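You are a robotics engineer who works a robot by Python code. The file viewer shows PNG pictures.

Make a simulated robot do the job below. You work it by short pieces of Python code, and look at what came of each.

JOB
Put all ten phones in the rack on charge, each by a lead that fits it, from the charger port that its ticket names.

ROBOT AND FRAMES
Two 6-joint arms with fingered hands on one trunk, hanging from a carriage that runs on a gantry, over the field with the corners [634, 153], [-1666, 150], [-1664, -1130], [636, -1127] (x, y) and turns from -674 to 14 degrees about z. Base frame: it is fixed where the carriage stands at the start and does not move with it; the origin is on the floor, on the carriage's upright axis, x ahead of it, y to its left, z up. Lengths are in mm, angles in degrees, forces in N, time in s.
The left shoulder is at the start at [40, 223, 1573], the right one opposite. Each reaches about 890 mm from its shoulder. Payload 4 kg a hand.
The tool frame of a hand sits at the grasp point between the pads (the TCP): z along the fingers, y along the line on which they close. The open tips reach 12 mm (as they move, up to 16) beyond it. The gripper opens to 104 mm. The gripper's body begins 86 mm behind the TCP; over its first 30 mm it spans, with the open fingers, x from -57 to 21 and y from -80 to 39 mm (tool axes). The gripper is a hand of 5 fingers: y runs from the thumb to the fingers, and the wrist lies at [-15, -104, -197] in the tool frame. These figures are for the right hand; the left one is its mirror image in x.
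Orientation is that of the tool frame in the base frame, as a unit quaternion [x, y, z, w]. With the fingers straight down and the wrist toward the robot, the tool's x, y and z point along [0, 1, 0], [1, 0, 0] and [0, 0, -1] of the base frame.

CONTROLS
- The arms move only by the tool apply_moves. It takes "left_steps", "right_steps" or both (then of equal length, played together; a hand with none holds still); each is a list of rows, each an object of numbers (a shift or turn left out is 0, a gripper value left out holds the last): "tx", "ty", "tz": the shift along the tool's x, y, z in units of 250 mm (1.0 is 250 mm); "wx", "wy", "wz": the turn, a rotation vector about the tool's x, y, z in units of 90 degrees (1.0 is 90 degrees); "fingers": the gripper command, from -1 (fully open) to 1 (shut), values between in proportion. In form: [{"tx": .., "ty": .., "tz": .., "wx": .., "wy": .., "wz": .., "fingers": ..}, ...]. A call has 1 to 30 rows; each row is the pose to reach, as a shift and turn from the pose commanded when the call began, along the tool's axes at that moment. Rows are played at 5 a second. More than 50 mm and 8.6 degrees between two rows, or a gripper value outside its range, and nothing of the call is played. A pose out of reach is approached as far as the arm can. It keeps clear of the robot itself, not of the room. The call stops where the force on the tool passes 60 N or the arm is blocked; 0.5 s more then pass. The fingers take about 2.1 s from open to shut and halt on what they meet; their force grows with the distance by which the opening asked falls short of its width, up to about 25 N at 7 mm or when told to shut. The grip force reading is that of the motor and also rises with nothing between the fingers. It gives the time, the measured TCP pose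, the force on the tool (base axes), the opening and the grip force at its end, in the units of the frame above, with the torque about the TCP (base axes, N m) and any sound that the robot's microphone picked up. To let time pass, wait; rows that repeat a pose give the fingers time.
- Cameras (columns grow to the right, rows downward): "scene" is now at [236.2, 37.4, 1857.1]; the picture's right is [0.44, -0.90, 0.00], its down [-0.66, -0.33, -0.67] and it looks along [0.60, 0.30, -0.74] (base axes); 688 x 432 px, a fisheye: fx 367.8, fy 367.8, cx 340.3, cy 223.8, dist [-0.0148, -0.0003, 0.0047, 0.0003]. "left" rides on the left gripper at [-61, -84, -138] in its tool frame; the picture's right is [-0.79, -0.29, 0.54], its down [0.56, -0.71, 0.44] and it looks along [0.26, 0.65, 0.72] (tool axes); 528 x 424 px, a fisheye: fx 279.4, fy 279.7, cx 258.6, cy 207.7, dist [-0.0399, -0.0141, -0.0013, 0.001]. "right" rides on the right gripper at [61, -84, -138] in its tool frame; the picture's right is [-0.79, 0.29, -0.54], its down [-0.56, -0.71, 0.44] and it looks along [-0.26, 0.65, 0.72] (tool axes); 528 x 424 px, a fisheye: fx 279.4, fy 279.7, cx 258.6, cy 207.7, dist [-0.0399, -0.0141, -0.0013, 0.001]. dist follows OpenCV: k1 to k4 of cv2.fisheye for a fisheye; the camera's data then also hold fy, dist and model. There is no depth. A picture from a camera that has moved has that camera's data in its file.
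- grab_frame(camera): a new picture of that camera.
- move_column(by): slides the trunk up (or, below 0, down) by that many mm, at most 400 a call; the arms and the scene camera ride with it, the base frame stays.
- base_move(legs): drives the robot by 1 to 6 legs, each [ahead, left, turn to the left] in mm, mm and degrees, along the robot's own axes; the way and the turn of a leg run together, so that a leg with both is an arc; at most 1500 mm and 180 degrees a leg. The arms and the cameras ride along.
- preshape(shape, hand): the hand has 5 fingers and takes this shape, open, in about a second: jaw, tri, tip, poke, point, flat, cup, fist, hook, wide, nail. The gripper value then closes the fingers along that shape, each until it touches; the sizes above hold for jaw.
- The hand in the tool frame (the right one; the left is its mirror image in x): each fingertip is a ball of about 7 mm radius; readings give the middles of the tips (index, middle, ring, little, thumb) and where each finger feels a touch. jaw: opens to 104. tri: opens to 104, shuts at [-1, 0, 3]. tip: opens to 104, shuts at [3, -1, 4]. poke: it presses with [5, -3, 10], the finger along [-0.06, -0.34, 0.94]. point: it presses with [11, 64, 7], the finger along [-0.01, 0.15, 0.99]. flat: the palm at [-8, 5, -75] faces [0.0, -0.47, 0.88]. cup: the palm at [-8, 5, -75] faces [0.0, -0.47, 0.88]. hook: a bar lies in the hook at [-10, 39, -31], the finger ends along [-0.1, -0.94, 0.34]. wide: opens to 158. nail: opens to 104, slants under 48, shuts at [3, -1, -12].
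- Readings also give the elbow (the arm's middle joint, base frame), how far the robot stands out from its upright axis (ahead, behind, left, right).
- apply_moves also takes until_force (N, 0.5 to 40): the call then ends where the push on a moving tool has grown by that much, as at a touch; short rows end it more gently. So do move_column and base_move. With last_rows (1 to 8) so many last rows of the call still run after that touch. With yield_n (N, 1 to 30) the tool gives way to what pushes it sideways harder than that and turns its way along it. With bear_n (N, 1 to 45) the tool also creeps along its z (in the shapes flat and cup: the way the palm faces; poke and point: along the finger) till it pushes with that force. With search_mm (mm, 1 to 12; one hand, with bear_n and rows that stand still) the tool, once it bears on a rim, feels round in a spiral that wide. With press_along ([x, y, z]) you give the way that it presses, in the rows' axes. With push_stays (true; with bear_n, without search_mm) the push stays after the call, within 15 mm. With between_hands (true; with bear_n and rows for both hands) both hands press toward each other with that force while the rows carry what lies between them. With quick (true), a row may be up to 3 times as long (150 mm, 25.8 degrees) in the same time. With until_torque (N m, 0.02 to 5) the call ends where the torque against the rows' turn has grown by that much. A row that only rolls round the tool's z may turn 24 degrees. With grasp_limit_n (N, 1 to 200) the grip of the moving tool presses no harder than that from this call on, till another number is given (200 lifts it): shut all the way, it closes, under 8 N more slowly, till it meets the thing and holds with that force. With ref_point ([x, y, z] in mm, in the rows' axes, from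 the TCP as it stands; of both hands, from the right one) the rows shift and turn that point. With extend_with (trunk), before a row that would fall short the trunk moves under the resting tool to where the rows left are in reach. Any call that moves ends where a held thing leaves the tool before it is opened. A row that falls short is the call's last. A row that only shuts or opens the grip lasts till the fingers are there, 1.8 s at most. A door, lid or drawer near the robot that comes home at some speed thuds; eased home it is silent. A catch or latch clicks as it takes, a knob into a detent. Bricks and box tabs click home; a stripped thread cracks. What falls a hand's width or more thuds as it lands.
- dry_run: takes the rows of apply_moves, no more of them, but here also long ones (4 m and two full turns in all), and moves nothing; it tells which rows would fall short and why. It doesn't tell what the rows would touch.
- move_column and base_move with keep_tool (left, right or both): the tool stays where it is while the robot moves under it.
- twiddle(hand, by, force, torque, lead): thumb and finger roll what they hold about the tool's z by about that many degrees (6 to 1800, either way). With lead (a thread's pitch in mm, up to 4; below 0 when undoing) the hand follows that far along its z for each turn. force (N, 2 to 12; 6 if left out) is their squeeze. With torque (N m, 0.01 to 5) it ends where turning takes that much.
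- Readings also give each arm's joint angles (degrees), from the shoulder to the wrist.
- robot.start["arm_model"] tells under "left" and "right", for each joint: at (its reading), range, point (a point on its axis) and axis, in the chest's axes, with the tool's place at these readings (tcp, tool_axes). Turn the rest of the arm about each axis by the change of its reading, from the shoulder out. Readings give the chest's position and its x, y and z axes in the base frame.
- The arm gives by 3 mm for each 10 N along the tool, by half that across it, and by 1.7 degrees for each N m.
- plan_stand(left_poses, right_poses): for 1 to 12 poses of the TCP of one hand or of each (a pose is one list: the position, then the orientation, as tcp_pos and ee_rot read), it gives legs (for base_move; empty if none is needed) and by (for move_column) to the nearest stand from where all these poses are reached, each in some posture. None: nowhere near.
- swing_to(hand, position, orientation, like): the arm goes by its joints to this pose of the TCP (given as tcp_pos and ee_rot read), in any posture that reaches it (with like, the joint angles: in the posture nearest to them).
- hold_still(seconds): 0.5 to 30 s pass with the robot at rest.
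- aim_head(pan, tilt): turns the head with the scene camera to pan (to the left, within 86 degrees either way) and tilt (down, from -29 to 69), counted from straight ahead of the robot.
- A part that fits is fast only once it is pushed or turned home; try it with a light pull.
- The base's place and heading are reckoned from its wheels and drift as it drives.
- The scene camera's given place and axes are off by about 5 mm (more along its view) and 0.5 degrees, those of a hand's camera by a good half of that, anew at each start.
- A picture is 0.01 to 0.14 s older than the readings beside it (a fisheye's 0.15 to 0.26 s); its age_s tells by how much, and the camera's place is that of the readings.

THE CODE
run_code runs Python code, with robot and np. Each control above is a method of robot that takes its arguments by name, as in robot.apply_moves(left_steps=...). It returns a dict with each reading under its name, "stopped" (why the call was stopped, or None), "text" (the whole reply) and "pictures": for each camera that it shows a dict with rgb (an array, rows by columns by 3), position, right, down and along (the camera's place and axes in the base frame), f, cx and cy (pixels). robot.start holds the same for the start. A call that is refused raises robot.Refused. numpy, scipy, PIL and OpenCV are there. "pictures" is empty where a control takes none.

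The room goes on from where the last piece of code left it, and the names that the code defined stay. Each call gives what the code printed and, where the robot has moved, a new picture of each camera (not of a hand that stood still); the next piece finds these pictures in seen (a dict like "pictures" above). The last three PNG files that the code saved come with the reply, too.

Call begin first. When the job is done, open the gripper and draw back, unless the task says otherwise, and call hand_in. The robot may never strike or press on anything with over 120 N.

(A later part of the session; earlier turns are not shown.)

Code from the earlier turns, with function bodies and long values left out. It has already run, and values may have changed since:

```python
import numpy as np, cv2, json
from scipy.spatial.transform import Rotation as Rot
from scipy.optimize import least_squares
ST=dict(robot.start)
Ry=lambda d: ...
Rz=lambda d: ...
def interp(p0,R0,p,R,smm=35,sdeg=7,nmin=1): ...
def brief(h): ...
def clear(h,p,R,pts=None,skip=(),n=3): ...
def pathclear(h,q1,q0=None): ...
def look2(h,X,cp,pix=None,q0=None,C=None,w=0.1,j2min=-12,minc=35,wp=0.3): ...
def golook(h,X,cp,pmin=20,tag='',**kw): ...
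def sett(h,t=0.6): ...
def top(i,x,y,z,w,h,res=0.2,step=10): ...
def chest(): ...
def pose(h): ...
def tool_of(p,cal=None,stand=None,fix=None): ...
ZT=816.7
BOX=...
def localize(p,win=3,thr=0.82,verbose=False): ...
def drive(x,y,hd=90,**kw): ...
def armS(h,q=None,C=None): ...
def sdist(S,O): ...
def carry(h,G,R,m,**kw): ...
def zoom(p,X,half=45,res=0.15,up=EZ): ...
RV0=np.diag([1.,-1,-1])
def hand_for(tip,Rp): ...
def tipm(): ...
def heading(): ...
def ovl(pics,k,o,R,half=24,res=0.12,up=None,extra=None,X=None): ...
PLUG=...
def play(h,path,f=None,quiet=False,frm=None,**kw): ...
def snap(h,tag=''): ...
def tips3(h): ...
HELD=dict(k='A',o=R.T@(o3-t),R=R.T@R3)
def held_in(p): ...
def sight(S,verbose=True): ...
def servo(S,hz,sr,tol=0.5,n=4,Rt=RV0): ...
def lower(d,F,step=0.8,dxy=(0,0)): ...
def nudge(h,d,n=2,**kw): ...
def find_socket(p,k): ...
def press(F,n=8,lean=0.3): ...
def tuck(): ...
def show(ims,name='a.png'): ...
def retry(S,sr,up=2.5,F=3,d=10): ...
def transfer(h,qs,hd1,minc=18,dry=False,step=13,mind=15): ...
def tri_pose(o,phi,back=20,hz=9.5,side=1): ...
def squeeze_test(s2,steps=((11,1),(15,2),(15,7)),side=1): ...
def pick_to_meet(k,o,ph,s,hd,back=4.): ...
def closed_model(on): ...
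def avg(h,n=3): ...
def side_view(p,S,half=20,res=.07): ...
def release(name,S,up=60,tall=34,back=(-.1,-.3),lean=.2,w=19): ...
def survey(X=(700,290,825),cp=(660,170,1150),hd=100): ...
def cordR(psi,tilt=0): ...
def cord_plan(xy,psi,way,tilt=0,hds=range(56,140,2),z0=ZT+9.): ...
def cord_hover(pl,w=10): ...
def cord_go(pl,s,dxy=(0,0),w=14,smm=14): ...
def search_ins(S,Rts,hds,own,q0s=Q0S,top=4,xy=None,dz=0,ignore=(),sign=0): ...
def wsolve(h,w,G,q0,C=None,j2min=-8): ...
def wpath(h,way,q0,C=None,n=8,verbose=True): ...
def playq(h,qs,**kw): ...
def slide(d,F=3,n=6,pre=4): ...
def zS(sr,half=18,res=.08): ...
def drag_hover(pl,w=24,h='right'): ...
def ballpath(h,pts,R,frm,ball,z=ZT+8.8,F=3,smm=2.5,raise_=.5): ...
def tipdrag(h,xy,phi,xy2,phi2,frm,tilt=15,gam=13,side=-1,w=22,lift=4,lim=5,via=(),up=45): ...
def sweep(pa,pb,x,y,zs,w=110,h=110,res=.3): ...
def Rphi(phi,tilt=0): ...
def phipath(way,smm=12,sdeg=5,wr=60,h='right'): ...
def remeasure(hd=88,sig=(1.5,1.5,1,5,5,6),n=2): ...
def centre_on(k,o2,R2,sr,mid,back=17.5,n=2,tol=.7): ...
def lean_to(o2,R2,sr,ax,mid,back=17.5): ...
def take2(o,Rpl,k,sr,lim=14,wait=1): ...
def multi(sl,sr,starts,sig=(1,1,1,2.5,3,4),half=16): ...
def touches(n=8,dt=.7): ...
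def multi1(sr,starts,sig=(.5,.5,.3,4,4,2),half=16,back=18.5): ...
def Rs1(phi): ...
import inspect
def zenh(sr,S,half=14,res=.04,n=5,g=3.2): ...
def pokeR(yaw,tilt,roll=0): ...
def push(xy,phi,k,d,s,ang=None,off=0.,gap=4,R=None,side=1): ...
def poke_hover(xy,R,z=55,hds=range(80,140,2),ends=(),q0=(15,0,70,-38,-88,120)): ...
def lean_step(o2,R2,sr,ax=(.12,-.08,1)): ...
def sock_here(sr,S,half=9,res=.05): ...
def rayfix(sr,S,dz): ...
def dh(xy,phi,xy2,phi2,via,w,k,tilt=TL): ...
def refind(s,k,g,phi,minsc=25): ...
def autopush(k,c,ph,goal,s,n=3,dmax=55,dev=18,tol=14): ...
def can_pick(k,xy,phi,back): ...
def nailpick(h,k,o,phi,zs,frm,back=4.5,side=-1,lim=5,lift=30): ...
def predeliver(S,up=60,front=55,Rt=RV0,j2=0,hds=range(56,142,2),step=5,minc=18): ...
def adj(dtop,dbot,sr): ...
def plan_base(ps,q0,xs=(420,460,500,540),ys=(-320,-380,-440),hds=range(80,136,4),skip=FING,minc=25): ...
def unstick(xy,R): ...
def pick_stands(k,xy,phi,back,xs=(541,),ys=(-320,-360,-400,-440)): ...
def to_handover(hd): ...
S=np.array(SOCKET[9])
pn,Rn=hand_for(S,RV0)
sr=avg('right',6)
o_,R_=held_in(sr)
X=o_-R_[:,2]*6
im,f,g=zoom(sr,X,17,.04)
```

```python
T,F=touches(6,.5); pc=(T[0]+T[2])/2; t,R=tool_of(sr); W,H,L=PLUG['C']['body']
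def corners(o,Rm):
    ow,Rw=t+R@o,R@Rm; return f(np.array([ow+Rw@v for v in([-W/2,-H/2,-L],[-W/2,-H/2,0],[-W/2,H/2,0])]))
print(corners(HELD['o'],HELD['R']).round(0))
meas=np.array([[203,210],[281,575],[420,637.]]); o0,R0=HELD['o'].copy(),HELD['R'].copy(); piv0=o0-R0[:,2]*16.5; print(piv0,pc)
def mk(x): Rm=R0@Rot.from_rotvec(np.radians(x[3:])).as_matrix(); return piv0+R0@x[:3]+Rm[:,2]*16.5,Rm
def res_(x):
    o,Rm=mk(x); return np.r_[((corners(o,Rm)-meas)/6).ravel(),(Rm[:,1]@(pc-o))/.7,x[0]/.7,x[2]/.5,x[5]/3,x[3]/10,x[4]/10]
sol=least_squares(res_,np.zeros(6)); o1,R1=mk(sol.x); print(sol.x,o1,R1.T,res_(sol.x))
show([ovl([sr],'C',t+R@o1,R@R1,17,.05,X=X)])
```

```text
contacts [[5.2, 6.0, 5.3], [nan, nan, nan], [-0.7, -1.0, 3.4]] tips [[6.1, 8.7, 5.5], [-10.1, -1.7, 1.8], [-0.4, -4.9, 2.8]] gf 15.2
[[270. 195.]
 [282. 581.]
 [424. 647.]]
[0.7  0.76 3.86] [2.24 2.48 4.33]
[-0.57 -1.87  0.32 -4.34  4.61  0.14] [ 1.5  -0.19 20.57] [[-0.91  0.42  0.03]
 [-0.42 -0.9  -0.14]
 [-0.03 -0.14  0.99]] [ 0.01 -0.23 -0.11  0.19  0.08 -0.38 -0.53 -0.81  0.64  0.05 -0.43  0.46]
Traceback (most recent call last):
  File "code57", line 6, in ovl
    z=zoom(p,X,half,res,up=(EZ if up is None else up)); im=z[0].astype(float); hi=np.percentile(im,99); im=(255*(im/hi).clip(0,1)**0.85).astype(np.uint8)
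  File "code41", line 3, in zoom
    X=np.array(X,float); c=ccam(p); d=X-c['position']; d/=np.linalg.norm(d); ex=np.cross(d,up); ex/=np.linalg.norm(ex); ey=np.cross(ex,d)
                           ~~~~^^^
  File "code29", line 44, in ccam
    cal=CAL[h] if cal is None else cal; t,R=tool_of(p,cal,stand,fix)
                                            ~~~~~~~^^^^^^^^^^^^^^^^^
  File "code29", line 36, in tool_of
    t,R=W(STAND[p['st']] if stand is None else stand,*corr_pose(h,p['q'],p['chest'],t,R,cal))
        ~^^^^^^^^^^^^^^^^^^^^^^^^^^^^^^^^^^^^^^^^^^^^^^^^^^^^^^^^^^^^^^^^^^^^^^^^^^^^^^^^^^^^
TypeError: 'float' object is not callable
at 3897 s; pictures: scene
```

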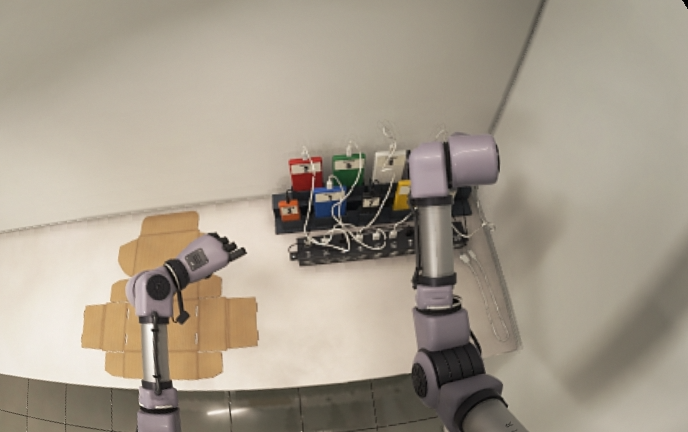

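```python
import linecache, types, dis
src=''.join(linecache.getlines('code29')); i=src.find('def W('); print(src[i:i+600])
for n in('W','H','L','T','F','pc','f','g','mk','meas','sol','o0','R0','o1','R1','t','corners','keep','z','x','a','b','m','n','c','d'):
    users=[k for k,v in list(globals().items()) if isinstance(v,types.FunctionType) and v.__code__.co_filename.startswith('code') and any(ins.opname=='LOAD_GLOBAL' and ins.argval==n for co in [v.__code__]+[c_ for c_ in v.__code__.co_consts if isinstance(c_,types.CodeType)] for ins in dis.get_instructions(co))]
    if users: print(n,users)
```

```text
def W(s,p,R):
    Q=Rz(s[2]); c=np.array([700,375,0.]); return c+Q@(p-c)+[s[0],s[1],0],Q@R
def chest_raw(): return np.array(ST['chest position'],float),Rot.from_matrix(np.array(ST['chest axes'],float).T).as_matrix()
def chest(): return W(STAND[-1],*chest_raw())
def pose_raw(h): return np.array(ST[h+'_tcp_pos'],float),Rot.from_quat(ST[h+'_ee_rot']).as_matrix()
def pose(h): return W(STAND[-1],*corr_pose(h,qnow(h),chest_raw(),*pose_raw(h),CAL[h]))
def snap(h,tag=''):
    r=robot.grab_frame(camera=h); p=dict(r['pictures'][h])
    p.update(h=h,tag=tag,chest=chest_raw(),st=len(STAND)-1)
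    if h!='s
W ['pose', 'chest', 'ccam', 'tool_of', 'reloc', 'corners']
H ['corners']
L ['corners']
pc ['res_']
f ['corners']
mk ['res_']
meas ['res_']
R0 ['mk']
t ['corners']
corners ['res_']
at 3897 s; pictures: none, as the robot has not moved
```

```python
def W(s,p,R):
    Q=Rz(s[2]); c=np.array([700,375,0.]); return c+Q@(p-c)+[s[0],s[1],0],Q@R
print(brief('right')); show([ovl([sr],'C',t+R@o1,R@R1,17,.05,X=X)])
HELD.update(o=o1,R=R1)
for lean in(0,2.5,4):
    Rt=Ry(-lean)@RV0; pn,Rn_=hand_for(S,Rt); print(lean,Rt[:,2],clear('right',pn-[0,0,7],Rn_,n=3))
```

```text
right: p=[ 825.74  383.4  1093.23] F=[0.7, 0.3, 0.3] w=0.2 gf=15.2 q=[ 36.1  -8.5  86.3 -27.1 -82.7  17.6] stop=None
0 [ 0.  0. -1.] [(1, 'side', 'l'), (9, 'backrow', 't0'), (16, 'back', 'i2')]
2.5 [ 0.04  0.   -1.  ] [(4, 'side', 'l'), (9, 'backrow', 't0'), (16, 'back', 'i2')]
4 [ 0.07  0.   -1.  ] [(6, 'side', 'l'), (8, 'backrow', 't0'), (16, 'back', 'i2')]
at 3897 s; pictures: a.png
```

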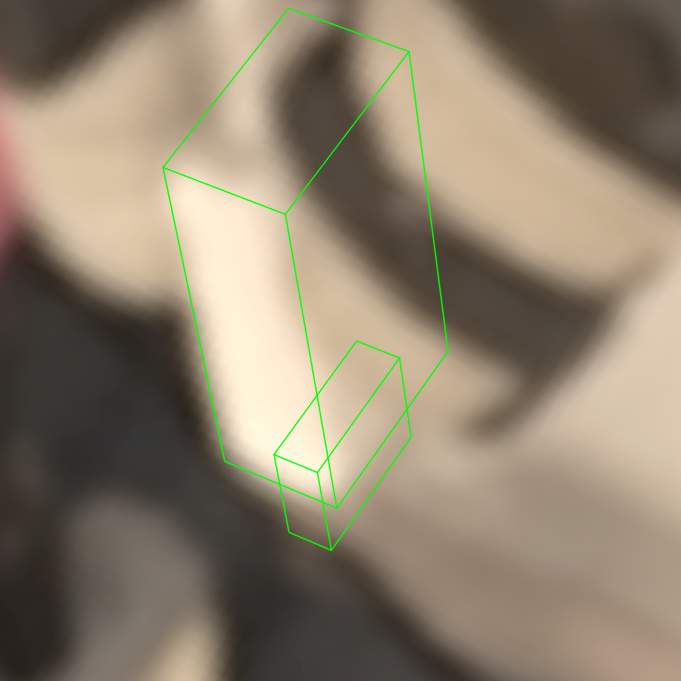

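```python
Rt=Ry(-2.5)@RV0; pn,Rn=hand_for(S,Rt)
carry('right',np.array([885,420,1066.]),Rn,tipm(),minc=5); carry('right',S+[-20,-15,35],Rn,tipm(),minc=5); sr,e=sight(S); d,im=sock_here(sr,S); find_socket(sr,9)
t,R=tool_of(sr); pg,_=hand_for(S+[1.5,-1,18],Rt); r=play('right',interp(t,R,pg,Rn,smm=2.5),frm=(t,R),until_force=2.5); sr,e=sight(S); print(brief('right'),ST['right_touch'])
sr=avg('right',3); localize(sr,3); d,im=sock_here(sr,S); o_,R_=held_in(sr); show([zS(sr),ovl([sr],'C',o_,R_,17,.06,X=o_-R_[:,2]*2)])
```

```text
tip-socket [-20.61 -12.91  34.69] tilt [ 0.21 -2.74 -0.05]
 slot offset [-0.01 -0.22  0.  ]
 socket (array([ 0.07, -0.16,  0.  ]), 0.99) ticket (array([ 0.16,  0.  , -0.18]), 0.98)
 tip-socket [ 1.47 -0.71 17.17] tilt [ 0.24 -2.78 -0.11]
right: p=[ 933.34  504.25 1065.92] F=[-0.7, -0.4, 0.0] w=0.2 gf=14.8 q=[ 55.1   5.   43.6 -14.8 -54.8  23.6] stop=None [[5.3, 5.6, 5.2], None, None, None, [-0.9, -1.8, 2.7]]
 slot offset [-0.01 -0.37  0.  ]
at 3903 s; pictures: scene, right, a.png
```

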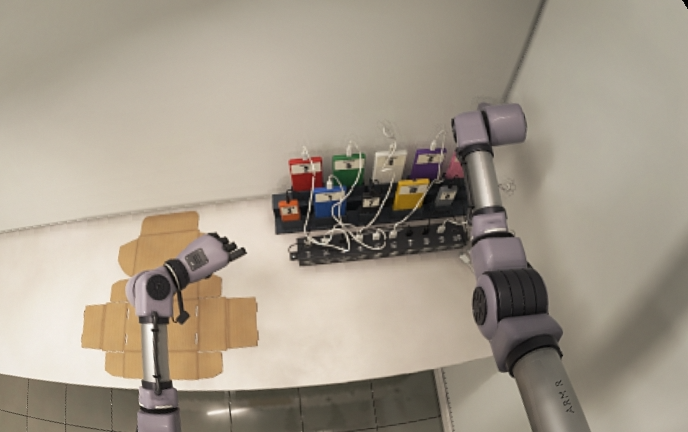

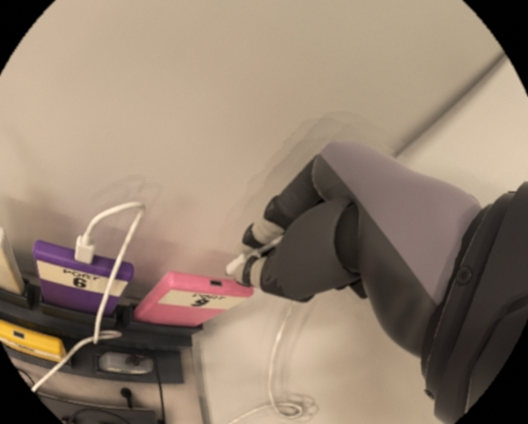

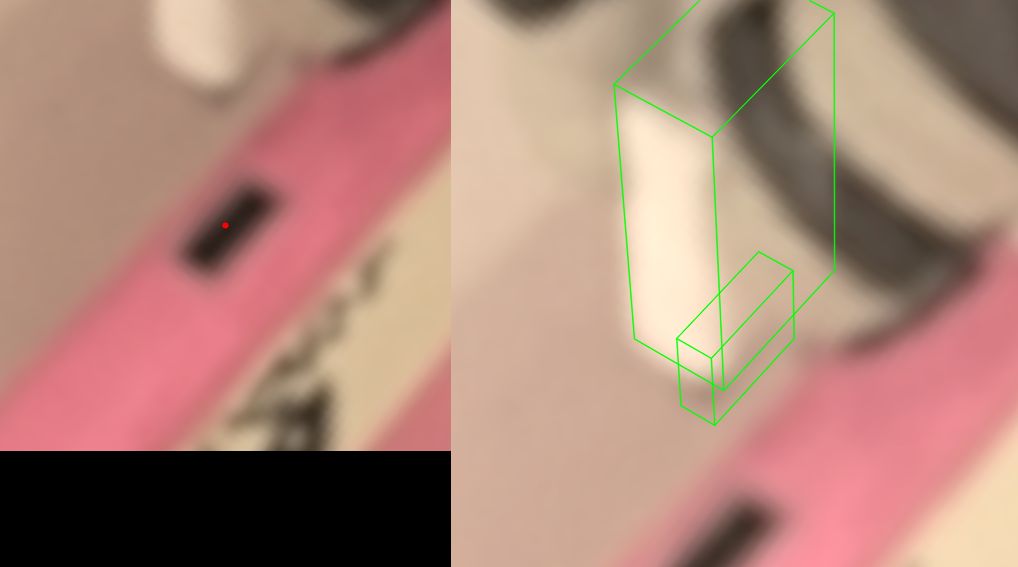

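```python
import inspect
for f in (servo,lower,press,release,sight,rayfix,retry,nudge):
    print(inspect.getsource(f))
print(S, Rt, HELD)
print(brief() if callable(brief) else None)
```

```text
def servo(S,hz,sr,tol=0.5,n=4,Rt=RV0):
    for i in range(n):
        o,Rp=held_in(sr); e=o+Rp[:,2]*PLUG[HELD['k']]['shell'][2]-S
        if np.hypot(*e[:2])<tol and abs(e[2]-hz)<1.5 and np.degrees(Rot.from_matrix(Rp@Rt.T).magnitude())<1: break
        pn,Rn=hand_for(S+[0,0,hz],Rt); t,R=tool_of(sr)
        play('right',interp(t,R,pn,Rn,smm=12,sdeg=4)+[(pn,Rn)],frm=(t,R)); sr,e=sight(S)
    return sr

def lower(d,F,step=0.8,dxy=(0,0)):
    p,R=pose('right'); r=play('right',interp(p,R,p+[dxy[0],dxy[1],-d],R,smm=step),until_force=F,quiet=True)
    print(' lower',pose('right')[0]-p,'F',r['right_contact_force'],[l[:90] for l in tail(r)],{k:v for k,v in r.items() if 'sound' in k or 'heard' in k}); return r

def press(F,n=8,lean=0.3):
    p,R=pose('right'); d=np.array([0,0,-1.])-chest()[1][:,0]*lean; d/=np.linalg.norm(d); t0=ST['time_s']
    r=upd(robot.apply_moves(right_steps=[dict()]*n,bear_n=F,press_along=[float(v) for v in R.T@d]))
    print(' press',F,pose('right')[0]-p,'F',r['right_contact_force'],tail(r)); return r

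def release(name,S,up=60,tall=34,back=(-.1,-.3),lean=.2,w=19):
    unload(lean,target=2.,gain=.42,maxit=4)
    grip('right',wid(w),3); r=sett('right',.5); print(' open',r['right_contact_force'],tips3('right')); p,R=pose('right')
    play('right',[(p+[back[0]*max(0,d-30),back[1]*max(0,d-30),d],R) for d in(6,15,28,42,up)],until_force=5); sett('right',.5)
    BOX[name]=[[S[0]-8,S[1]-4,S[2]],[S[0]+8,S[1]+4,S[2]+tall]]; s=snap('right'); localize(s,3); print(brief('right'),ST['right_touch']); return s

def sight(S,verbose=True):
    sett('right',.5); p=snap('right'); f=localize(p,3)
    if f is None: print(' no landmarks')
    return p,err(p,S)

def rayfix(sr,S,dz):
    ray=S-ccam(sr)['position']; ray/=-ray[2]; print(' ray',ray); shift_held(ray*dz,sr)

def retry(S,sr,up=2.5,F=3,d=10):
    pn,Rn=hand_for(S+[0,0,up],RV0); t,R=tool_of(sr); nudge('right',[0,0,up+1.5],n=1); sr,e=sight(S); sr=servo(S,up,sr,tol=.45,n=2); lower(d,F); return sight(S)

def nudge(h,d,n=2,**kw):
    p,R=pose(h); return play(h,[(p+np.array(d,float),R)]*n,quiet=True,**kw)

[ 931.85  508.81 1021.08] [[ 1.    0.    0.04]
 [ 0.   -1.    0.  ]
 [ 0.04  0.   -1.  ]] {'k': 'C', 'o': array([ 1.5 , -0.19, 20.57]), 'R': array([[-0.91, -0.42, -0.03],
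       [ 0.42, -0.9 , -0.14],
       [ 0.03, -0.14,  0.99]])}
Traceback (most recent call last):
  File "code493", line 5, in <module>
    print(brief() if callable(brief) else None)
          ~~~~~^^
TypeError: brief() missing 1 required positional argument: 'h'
at 3903 s; pictures: none, as the robot has not moved
```

```python
S=S+np.array([0,-.25,0])
sr,e=sight(S)
sr=servo(S,3,sr,tol=.45,Rt=Rt)
print(brief('right'))
```

```text
tip-socket [ 1.52 -0.48 17.15] tilt [ 0.24 -2.78 -0.11]
 tip-socket [ 0.26 -0.76  3.06] tilt [-0.17 -2.22  0.29]
 tip-socket [-0.63  0.66  2.36] tilt [-0.22 -2.18 -0.03]
 tip-socket [ 0.76 -0.58  2.97] tilt [ 0.22 -2.63 -0.25]
 tip-socket [0.38 0.81 3.14] tilt [-0.06 -2.76  0.18]
right: p=[ 932.04  504.76 1052.42] F=[0.0, -0.6, 0.0] w=0.2 gf=15.1 q=[ 55.3   4.9  40.8 -15.1 -52.5  24.1] stop=None
at 3908 s; pictures: scene, right
```

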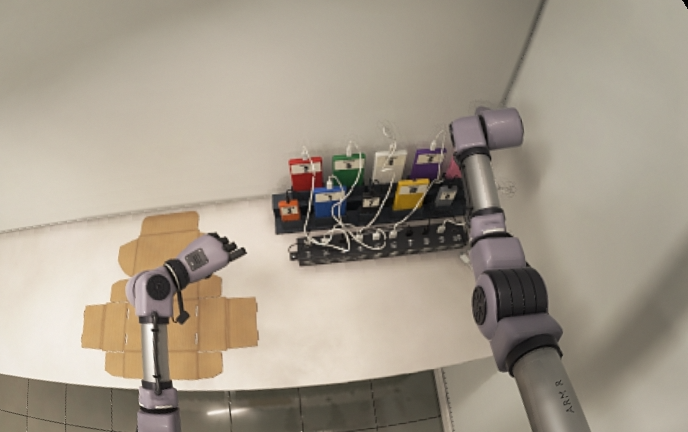

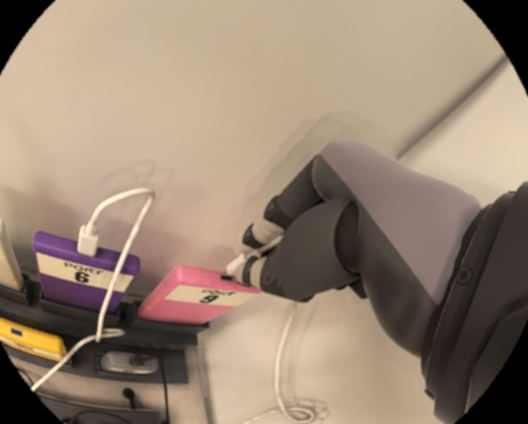

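```python
o_,Rp_=held_in(sr)
im1=ovl([sr],'C',o_,Rp_,half=20,res=.08,extra=[S])
im2=zenh(sr,S,half=20,res=.08,g=1.5)
from PIL import Image
Image.fromarray(np.hstack([im1,im2])).save('a.png')
sr,e=sight(S)
```

```text
tip-socket [0.26 0.72 3.11] tilt [-0.07 -2.76  0.19]
at 3909 s; pictures: scene, a.png
```

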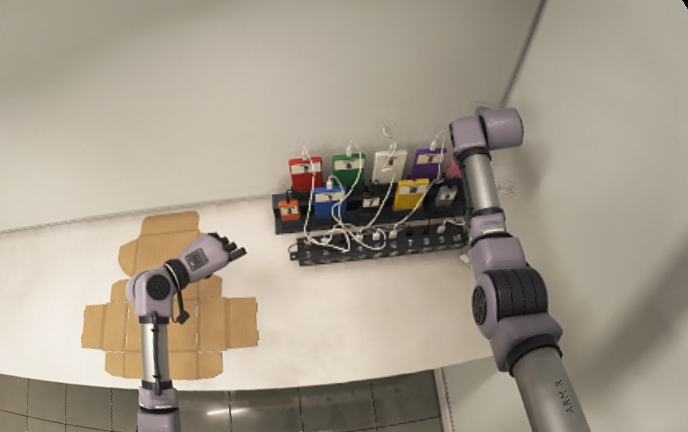

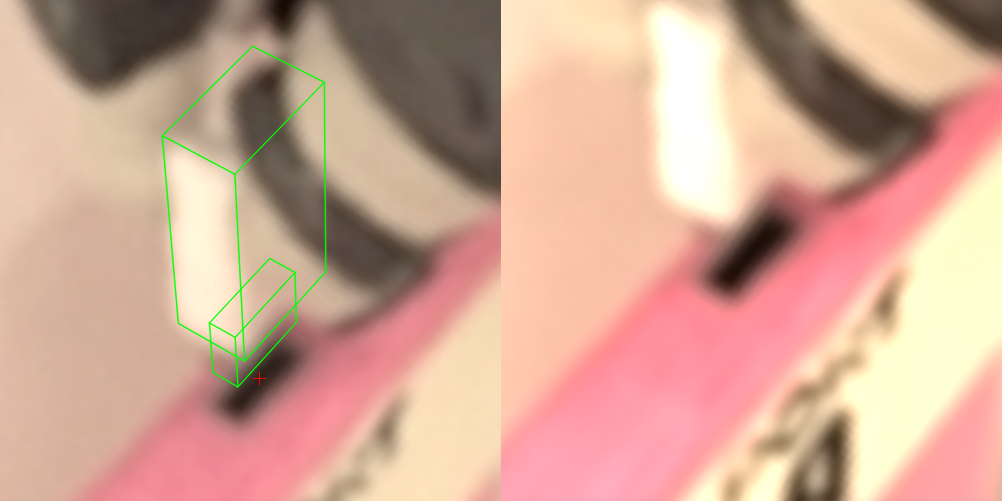

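```python
lower(8,2.5,dxy=(-.2,-.7))
sr,e=sight(S)
o_,Rp_=held_in(sr)
im1=ovl([sr],'C',o_,Rp_,half=20,res=.08,extra=[S])
im2=zenh(sr,S,half=20,res=.08,g=1.3)
Image.fromarray(np.hstack([im1,im2])).save('a.png'); print(brief('right'))
```

```text
lower [-1.4   0.37 -4.3 ] F [-0.3, -0.6, 0.8] ['stopped in row 9 (right hand): the force on the tool changed by as much as was asked; the '] {}
 tip-socket [-0.39 -0.09 -1.06] tilt [-0.07 -2.58 -0.47]
right: p=[ 930.83  505.24 1048.02] F=[0.0, 0.5, 0.0] w=0.2 gf=14.1 q=[ 55.4   4.8  39.7 -15.4 -51.6  24.5] stop=None
at 3912 s; pictures: scene, right, a.png
```

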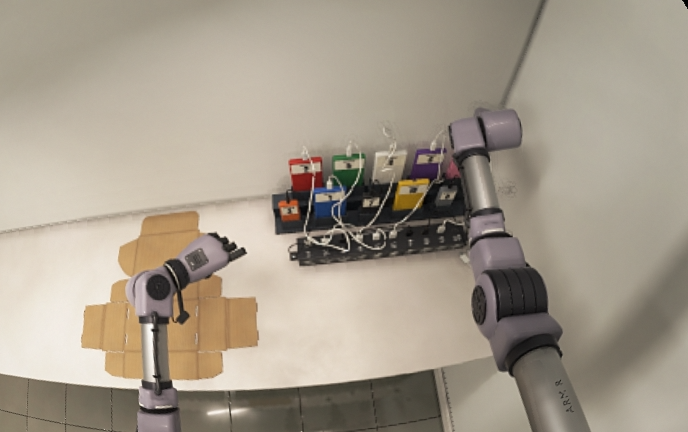

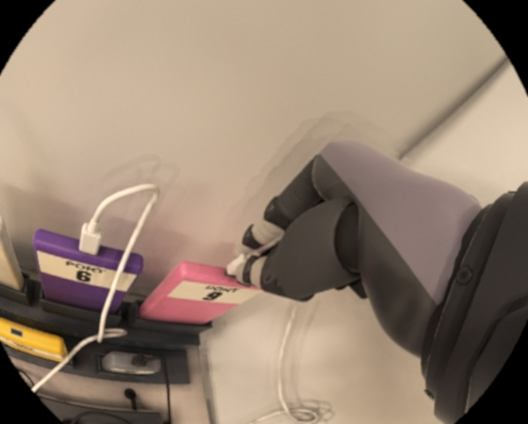

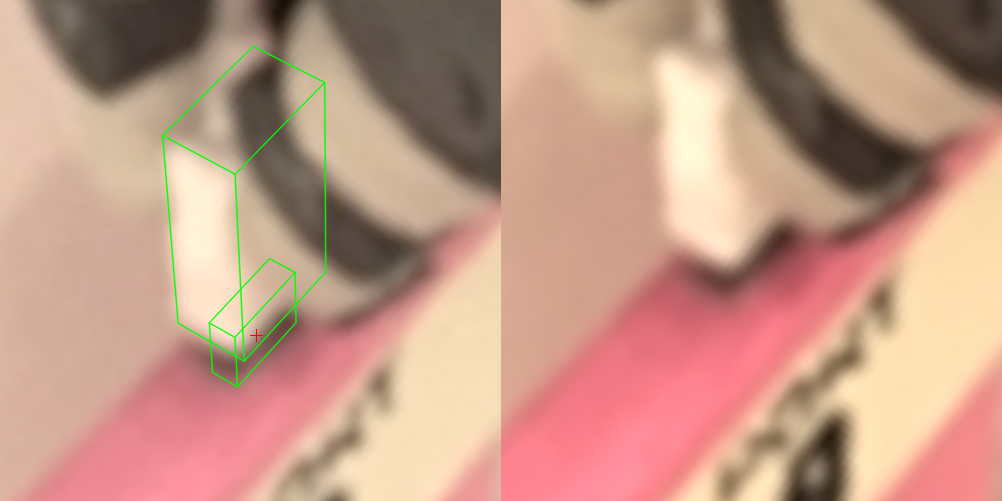

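```python
press(6,n=4,lean=.2)
sr,e=sight(S); print(brief('right'))
o_,Rp_=held_in(sr)
im1=ovl([sr],'C',o_,Rp_,half=20,res=.08,extra=[S])
im2=zenh(sr,S,half=20,res=.08,g=1.3,n=3)
Image.fromarray(np.hstack([im1,im2])).save('a.png')
```

```text
press 6 [ 1.4   1.59 -2.11] F [-0.9, -2.3, 5.7] []
 tip-socket [-0.17  1.35 -2.82] tilt [ 0.13 -2.55  0.14]
right: p=[ 932.24  506.93 1045.81] F=[-0.6, -2.2, 5.8] w=0.2 gf=20.9 q=[ 55.1   4.8  39.8 -15.5 -51.3  24.6] stop=None
at 3913 s; pictures: scene, a.png
```

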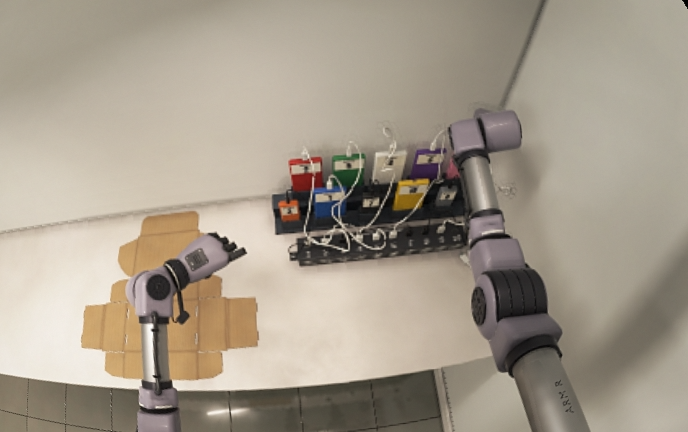

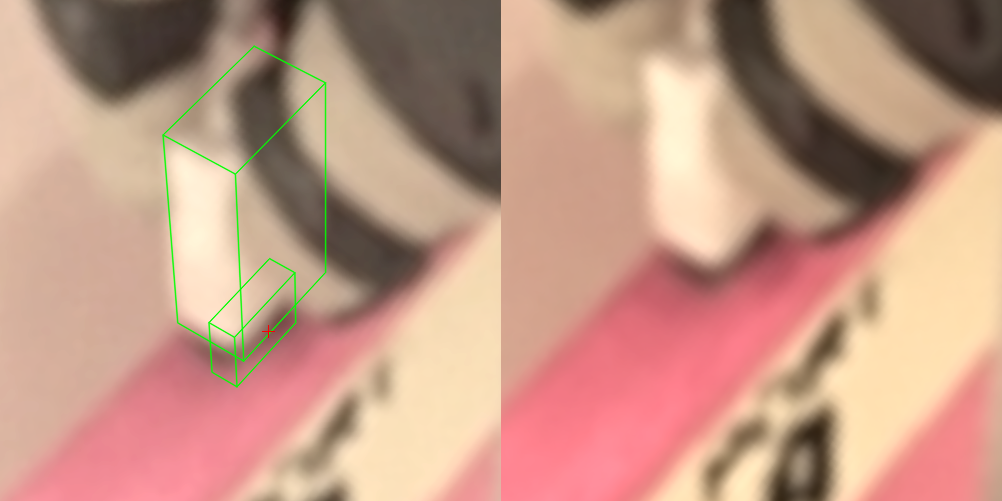

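```python
press(16.5,n=6,lean=.3)
sr,e=sight(S); print(brief('right'))
o_,Rp_=held_in(sr)
im1=ovl([sr],'C',o_,Rp_,half=20,res=.08,extra=[S])
im2=zenh(sr,S,half=20,res=.08,g=1.3,n=3)
Image.fromarray(np.hstack([im1,im2])).save('a.png')
```

```text
!! heard snap at 3914.9
 press 16.5 [ 0.41 -1.91 -5.5 ] F [-0.2, -0.4, 13.9] ['heard: snap']
 tip-socket [ 0.83 -0.46 -8.11] tilt [ 0.74 -2.62 -0.32]
right: p=[ 932.94  505.21 1040.2 ] F=[-0.7, 0.5, 13.5] w=0.2 gf=21.3 q=[ 53.9   4.9  40.8 -15.6 -50.5  25. ] stop=None
at 3915 s; pictures: scene, right, a.png
```

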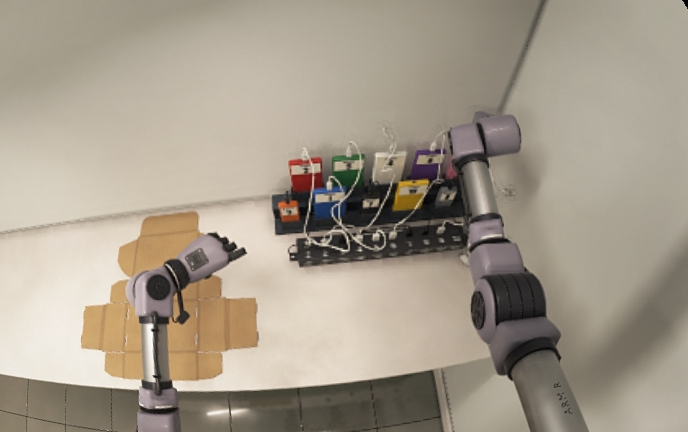

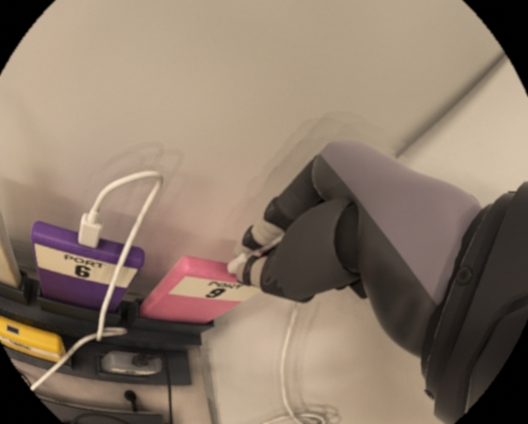

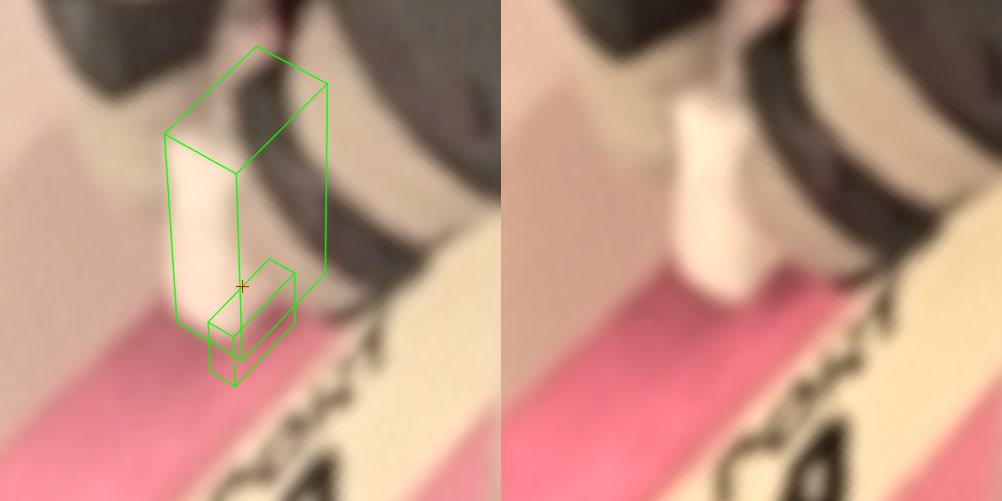

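```python
press(19,n=4,lean=.25)
sr,e=sight(S)
s=release('C9',S,up=45,tall=44,w=14)
print(brief('right'))
```

```text
press 19 [ 0.2  0.9 -1.1] F [0.1, -1.5, 19.0] []
 tip-socket [ 1.83 -0.13 -8.98] tilt [ 0.94 -2.71 -0.56]
 unloaded [ 0.4 -0.7  4.8] 3
 open [0.6, 0.5, 0.0] ([[7.9, 14.1, 4.8], [-9.5, 13.8, 4.1], [-0.4, -15.0, 2.9]], None)
right: p=[ 928.06  497.56 1084.26] F=[-0.1, -0.2, -0.7] w=14.7 gf=0.1 q=[ 54.3   4.9  48.8 -13.9 -59.4  22. ] stop=None None
right: p=[ 928.06  497.56 1084.26] F=[-0.1, -0.2, -0.7] w=14.7 gf=0.1 q=[ 54.3   4.9  48.8 -13.9 -59.4  22. ] stop=None
at 3925 s; pictures: scene, right
```

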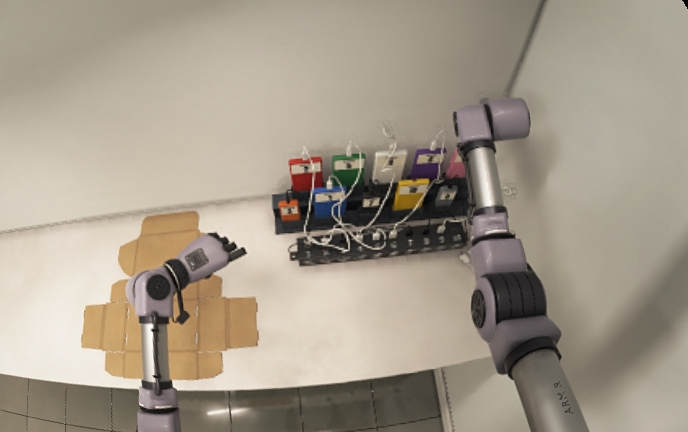

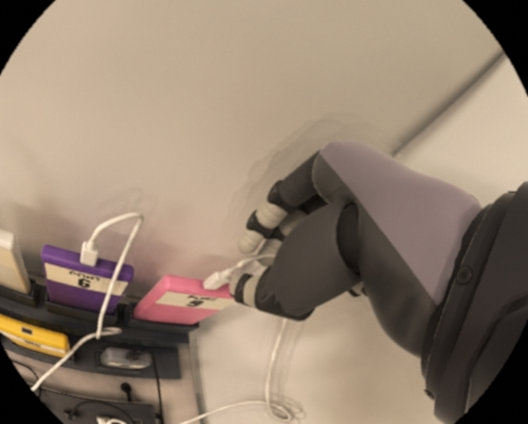

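```python
p,R=pose('right')
play('right',[(p+[-.2*d,0,d],R) for d in (10,20,30,42,55)],until_force=4); sett('right',.5)
print(brief('right'),ST['right_touch'])
s=snap('right'); localize(s,3)
Image.fromarray(cv2.resize(s['rgb'][150:424,100:420],None,fx=3,fy=3,interpolation=cv2.INTER_CUBIC)).save('a.png')
```

```text
right: p=[ 918.26  499.54 1137.68] F=[0.4, -0.9, -0.7] w=14.7 gf=0.1 q=[ 57.2   4.   53.6 -14.1 -66.9  20.4] stop=None None
at 3929 s; pictures: scene, right, a.png
```

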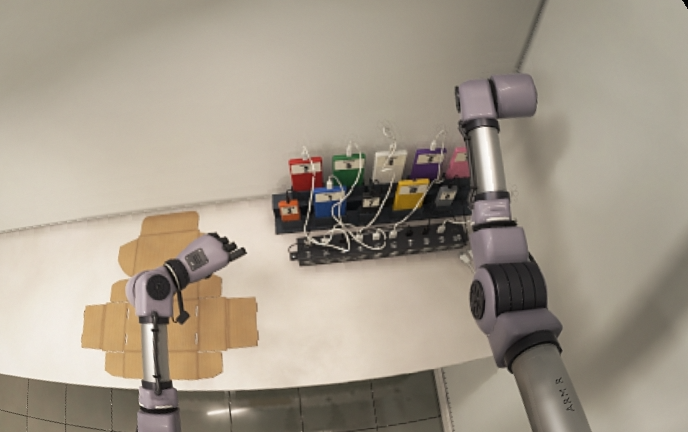

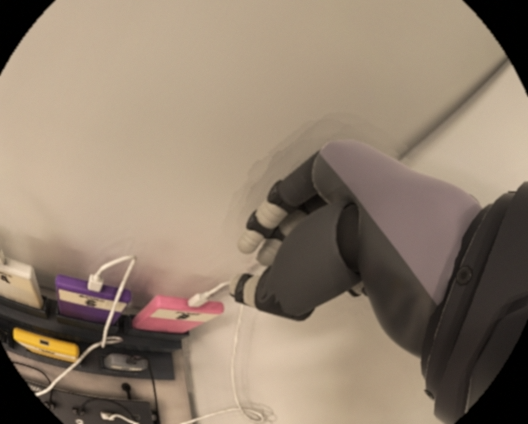

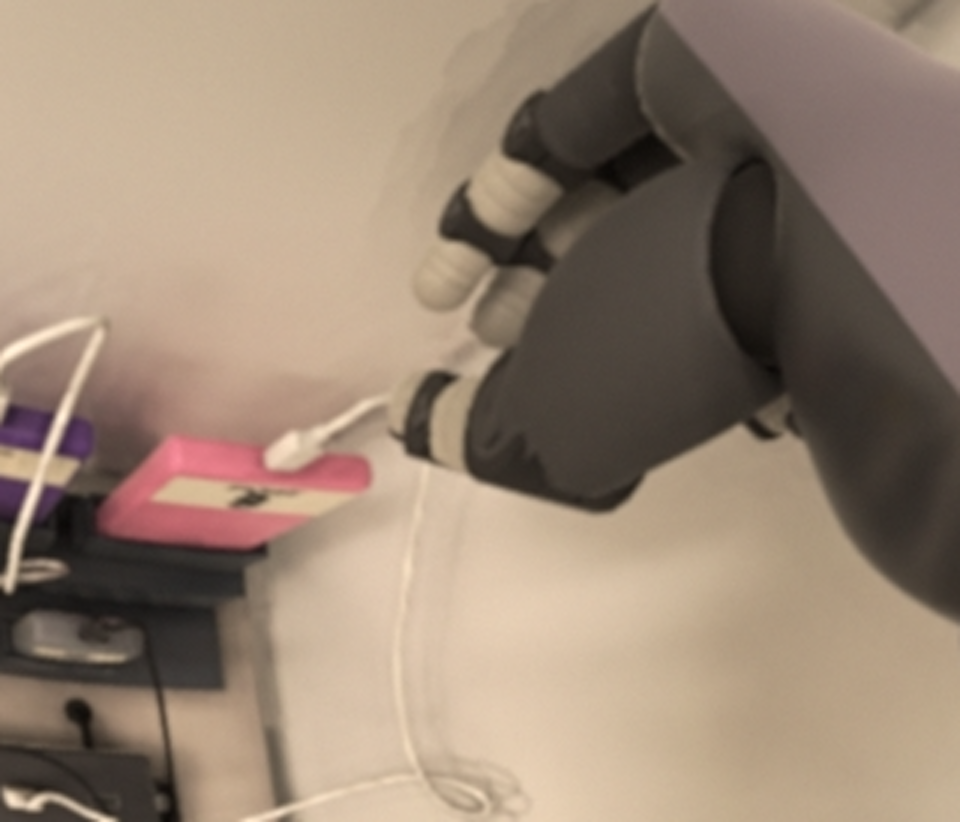

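```python
p,R=pose('right')
play('right',[(p+[-.8*d,-.3*d,d],R) for d in (10,20,30)]+[(p+[-24-.5*d,-9-d,30],R) for d in (20,40,60,80)],until_force=4); sett('right',.5)
print(brief('right'),ST['right_touch'])
closed_model(False)
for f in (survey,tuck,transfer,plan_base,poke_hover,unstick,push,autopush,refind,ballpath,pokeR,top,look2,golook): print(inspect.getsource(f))
```

```text
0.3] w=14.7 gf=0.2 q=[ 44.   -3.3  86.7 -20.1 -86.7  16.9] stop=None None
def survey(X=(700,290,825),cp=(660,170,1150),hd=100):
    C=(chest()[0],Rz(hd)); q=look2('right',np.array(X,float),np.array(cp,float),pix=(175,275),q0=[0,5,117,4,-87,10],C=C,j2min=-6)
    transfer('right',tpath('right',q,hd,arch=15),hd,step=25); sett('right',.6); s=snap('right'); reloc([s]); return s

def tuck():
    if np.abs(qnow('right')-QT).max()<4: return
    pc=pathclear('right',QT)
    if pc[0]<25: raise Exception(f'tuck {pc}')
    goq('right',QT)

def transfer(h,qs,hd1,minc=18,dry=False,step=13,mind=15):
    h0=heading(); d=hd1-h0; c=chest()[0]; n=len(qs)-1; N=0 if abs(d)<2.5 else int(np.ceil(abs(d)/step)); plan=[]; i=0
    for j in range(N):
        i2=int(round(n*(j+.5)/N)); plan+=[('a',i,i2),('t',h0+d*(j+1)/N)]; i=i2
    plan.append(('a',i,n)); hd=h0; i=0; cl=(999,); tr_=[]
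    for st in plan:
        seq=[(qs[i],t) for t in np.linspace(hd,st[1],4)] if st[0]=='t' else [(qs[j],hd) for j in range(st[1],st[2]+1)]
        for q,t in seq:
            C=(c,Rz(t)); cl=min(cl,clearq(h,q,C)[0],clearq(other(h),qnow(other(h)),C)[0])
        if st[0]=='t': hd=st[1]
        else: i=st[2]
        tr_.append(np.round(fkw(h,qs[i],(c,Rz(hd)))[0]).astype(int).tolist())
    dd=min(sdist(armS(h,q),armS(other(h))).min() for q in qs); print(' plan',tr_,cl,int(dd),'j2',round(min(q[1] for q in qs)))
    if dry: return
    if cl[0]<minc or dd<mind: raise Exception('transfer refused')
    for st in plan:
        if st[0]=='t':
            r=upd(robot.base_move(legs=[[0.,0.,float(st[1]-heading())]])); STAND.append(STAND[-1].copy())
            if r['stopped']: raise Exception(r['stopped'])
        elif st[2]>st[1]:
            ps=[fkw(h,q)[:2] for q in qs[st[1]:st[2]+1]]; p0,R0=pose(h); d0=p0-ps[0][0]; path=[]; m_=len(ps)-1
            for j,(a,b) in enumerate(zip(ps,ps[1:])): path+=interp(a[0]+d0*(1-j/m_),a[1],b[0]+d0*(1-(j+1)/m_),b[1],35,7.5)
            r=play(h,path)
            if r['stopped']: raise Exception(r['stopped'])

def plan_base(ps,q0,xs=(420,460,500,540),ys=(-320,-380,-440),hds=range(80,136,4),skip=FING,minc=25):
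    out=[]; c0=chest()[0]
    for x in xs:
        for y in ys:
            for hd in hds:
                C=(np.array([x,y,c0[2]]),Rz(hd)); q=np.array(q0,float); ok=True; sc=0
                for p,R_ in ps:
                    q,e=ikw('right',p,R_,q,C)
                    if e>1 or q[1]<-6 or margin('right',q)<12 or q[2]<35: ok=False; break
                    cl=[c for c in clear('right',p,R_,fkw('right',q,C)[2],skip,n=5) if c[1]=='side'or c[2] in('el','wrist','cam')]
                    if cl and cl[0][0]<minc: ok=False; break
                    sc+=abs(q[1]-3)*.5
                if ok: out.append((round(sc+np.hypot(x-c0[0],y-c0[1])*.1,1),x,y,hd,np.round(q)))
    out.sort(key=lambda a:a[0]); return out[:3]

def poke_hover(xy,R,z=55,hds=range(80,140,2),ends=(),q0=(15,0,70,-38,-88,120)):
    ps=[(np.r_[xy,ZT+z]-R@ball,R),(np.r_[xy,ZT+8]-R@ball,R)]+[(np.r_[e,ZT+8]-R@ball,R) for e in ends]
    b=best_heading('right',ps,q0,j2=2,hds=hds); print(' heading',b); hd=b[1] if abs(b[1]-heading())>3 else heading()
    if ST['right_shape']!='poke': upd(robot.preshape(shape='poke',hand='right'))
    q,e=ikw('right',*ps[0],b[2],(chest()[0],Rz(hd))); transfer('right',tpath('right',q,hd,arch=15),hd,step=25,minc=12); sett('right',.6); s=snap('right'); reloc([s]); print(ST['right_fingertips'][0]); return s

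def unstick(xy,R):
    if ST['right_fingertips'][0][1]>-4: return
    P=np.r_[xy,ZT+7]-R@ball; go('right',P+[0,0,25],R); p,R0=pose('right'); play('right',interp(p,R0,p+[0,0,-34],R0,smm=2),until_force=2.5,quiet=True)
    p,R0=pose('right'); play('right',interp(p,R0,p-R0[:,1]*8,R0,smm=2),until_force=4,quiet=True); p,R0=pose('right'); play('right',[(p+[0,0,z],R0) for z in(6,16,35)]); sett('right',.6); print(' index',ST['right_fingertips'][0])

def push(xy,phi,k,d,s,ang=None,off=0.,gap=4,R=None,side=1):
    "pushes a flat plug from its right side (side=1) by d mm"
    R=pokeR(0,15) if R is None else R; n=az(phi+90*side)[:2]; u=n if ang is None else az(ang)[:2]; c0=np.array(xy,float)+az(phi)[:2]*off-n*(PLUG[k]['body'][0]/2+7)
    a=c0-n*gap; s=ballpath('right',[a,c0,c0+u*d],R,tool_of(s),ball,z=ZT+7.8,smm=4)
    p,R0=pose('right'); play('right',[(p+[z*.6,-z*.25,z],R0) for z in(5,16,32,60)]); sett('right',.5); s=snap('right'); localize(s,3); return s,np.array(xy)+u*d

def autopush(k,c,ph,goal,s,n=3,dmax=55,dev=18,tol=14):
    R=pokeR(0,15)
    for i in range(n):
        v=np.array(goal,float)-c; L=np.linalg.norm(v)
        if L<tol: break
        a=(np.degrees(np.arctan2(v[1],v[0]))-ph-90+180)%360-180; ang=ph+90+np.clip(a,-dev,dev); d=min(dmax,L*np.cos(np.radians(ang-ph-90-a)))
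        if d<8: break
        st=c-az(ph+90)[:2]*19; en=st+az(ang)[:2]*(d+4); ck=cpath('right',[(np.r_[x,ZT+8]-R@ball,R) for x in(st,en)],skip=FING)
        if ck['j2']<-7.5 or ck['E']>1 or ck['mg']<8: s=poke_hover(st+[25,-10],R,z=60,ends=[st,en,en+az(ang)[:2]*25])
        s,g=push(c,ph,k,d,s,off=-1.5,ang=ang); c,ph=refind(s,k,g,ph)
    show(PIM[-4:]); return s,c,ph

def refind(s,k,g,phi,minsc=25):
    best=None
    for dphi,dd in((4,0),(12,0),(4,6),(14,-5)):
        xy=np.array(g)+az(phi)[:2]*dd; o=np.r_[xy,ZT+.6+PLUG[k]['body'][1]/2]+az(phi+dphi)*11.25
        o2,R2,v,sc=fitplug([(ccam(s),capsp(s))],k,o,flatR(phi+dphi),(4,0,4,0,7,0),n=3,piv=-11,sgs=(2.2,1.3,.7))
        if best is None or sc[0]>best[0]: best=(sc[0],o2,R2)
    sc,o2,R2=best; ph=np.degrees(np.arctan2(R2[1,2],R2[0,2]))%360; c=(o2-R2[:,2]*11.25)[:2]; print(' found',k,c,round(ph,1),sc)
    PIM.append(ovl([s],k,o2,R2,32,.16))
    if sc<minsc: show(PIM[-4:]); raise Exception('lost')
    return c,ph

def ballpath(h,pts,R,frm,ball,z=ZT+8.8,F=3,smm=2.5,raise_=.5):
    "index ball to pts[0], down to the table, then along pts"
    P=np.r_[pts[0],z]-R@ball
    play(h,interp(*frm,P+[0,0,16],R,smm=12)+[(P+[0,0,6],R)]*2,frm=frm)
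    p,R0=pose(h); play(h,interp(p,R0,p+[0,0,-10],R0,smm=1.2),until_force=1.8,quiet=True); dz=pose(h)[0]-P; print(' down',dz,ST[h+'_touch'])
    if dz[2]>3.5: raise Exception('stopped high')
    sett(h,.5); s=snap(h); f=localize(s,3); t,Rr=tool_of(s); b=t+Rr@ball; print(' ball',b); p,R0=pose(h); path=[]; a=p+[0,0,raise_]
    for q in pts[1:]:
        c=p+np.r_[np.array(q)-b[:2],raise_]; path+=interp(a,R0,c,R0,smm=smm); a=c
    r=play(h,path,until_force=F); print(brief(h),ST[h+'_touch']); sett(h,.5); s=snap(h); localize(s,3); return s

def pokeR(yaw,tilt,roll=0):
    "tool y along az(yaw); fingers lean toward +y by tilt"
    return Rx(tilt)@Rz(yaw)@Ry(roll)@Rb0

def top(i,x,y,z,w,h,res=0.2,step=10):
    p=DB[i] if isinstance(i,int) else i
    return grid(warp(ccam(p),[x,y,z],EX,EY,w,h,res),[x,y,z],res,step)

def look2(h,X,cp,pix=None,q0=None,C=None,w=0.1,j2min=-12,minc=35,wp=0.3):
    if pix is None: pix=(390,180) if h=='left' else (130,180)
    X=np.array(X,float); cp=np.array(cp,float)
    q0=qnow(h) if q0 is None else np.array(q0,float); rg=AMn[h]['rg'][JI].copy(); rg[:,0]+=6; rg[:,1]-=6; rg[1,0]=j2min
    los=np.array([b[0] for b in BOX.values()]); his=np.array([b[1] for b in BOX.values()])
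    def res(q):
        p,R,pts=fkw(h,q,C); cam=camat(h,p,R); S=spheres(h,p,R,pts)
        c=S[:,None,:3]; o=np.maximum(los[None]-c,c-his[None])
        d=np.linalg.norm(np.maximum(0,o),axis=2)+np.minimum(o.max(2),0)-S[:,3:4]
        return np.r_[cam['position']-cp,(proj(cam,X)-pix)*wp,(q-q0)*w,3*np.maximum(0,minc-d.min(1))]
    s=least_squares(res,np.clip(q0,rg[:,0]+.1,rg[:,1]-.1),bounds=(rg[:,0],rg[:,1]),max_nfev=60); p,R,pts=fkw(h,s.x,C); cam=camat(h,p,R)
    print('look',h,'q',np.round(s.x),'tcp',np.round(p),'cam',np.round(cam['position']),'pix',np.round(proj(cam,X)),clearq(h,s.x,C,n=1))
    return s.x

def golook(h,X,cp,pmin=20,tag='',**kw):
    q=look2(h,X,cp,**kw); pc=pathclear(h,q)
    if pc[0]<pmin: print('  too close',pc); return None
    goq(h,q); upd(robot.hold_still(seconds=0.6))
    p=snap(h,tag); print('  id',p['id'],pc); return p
at 3935 s; pictures: scene, right
```

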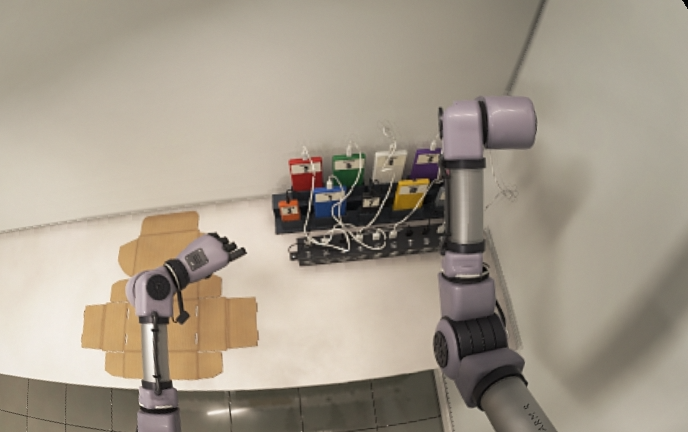

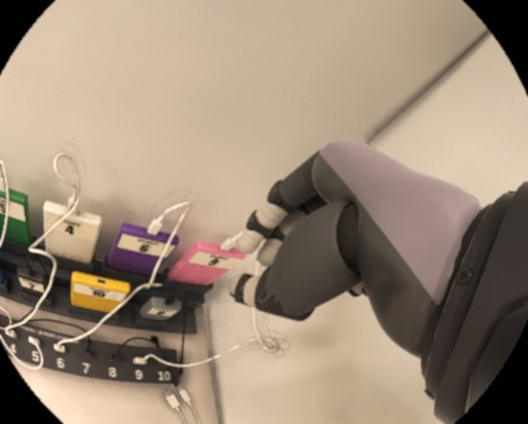

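```python
print(chest()[0],heading(),brief('right'))
for k,v in BOX.items(): print(k,np.round(v).tolist())
```

```text
[ 532.32 -252.17 1382.3 ] 88.02316066565677 right: p=[ 856.31  408.86 1168.04] F=[0.1, 0.2, 0.3] w=14.7 gf=0.2 q=[ 44.   -3.3  86.7 -20.1 -86.7  16.9] stop=None
table [[-800.0, 20.0, 700.0], [1100.0, 620.0, 817.0]]
back [[-2000, 551, 0], [2000, 900, 3000]]
side [[1000, -2000, 0], [1500, 900, 3000]]
chg [[488, 336, 800], [926, 400, 859]]
rack [[430, 432, 800], [985, 525, 872]]
backrow [[495, 500, 800], [969, 516, 1021]]
step [[488, 490, 800], [975, 525, 915]]
lamp [[-800, 80, 1760], [850, 200, 1820]]
ph3 [[460.0, 444.0, 800.0], [504.0, 461.0, 936.0]]
ph7 [[660.0, 444.0, 800.0], [704.0, 461.0, 936.0]]
ph8 [[860.0, 444.0, 800.0], [904.0, 461.0, 936.0]]
ph1 [[546.0, 445.0, 800.0], [620.0, 461.0, 976.0]]
ph10 [[745.0, 445.0, 800.0], [819.0, 461.0, 976.0]]
A1 [[510.0, 368.0, 859.0], [526.0, 376.0, 893.0]]
C1 [[574.0, 447.0, 976.0], [592.0, 457.0, 1020.0]]
A3 [[594.0, 368.0, 859.0], [610.0, 376.0, 893.0]]
B3 [[477.0, 447.0, 936.0], [487.0, 457.0, 978.0]]
A2 [[552.0, 368.0, 859.0], [568.0, 376.0, 893.0]]
C2 [[524.0, 504.0, 1021.0], [540.0, 512.0, 1065.0]]
B7 [[677.0, 448.0, 936.0], [687.0, 458.0, 978.0]]
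A7 [[762.0, 369.0, 859.0], [778.0, 377.0, 893.0]]
B8 [[877.0, 448.0, 936.0], [887.0, 458.0, 978.0]]
A4 [[636.0, 368.0, 859.0], [652.0, 376.0, 893.0]]
C4 [[724.0, 504.0, 1021.0], [740.0, 512.0, 1065.0]]
A8 [[804.0, 369.0, 859.0], [820.0, 377.0, 893.0]]
A5 [[678.0, 369.0, 859.0], [694.0, 377.0, 893.0]]
C5 [[624.0, 504.0, 1021.0], [640.0, 512.0, 1065.0]]
A6 [[720.0, 369.0, 859.0], [736.0, 377.0, 893.0]]
C6 [[824.0, 505.0, 1021.0], [840.0, 513.0, 1065.0]]
A9 [[846.0, 369.0, 859.0], [862.0, 377.0, 893.0]]
C9 [[924.0, 505.0, 1021.0], [940.0, 513.0, 1065.0]]
at 3935 s; pictures: none, as the robot has not moved
```

```python
drive(532,-320,hd=92)
s=survey(X=(910,240,825),cp=(800,130,1130),hd=92)
show([top(s,880,230,ZT+3,260,400,res=.4,step=20)]) if True else None
```

```text
drive None [ 532.24 -321.67 1382.2 ] 92.0
look right q [ 10.  13. 110.  -2. -84.  11.] tcp [ 893.  203. 1004.] cam [ 800.  130. 1130.] pix [175. 275.] [(48, 'side', 'l')]
 plan [[892, 203, 1004]] (48, 'side', 'l') 402 j2 -3
stand [-0.75 -0.79  0.07] n [10] rms 0.37
at 3943 s; pictures: scene, right, left, a.png
```

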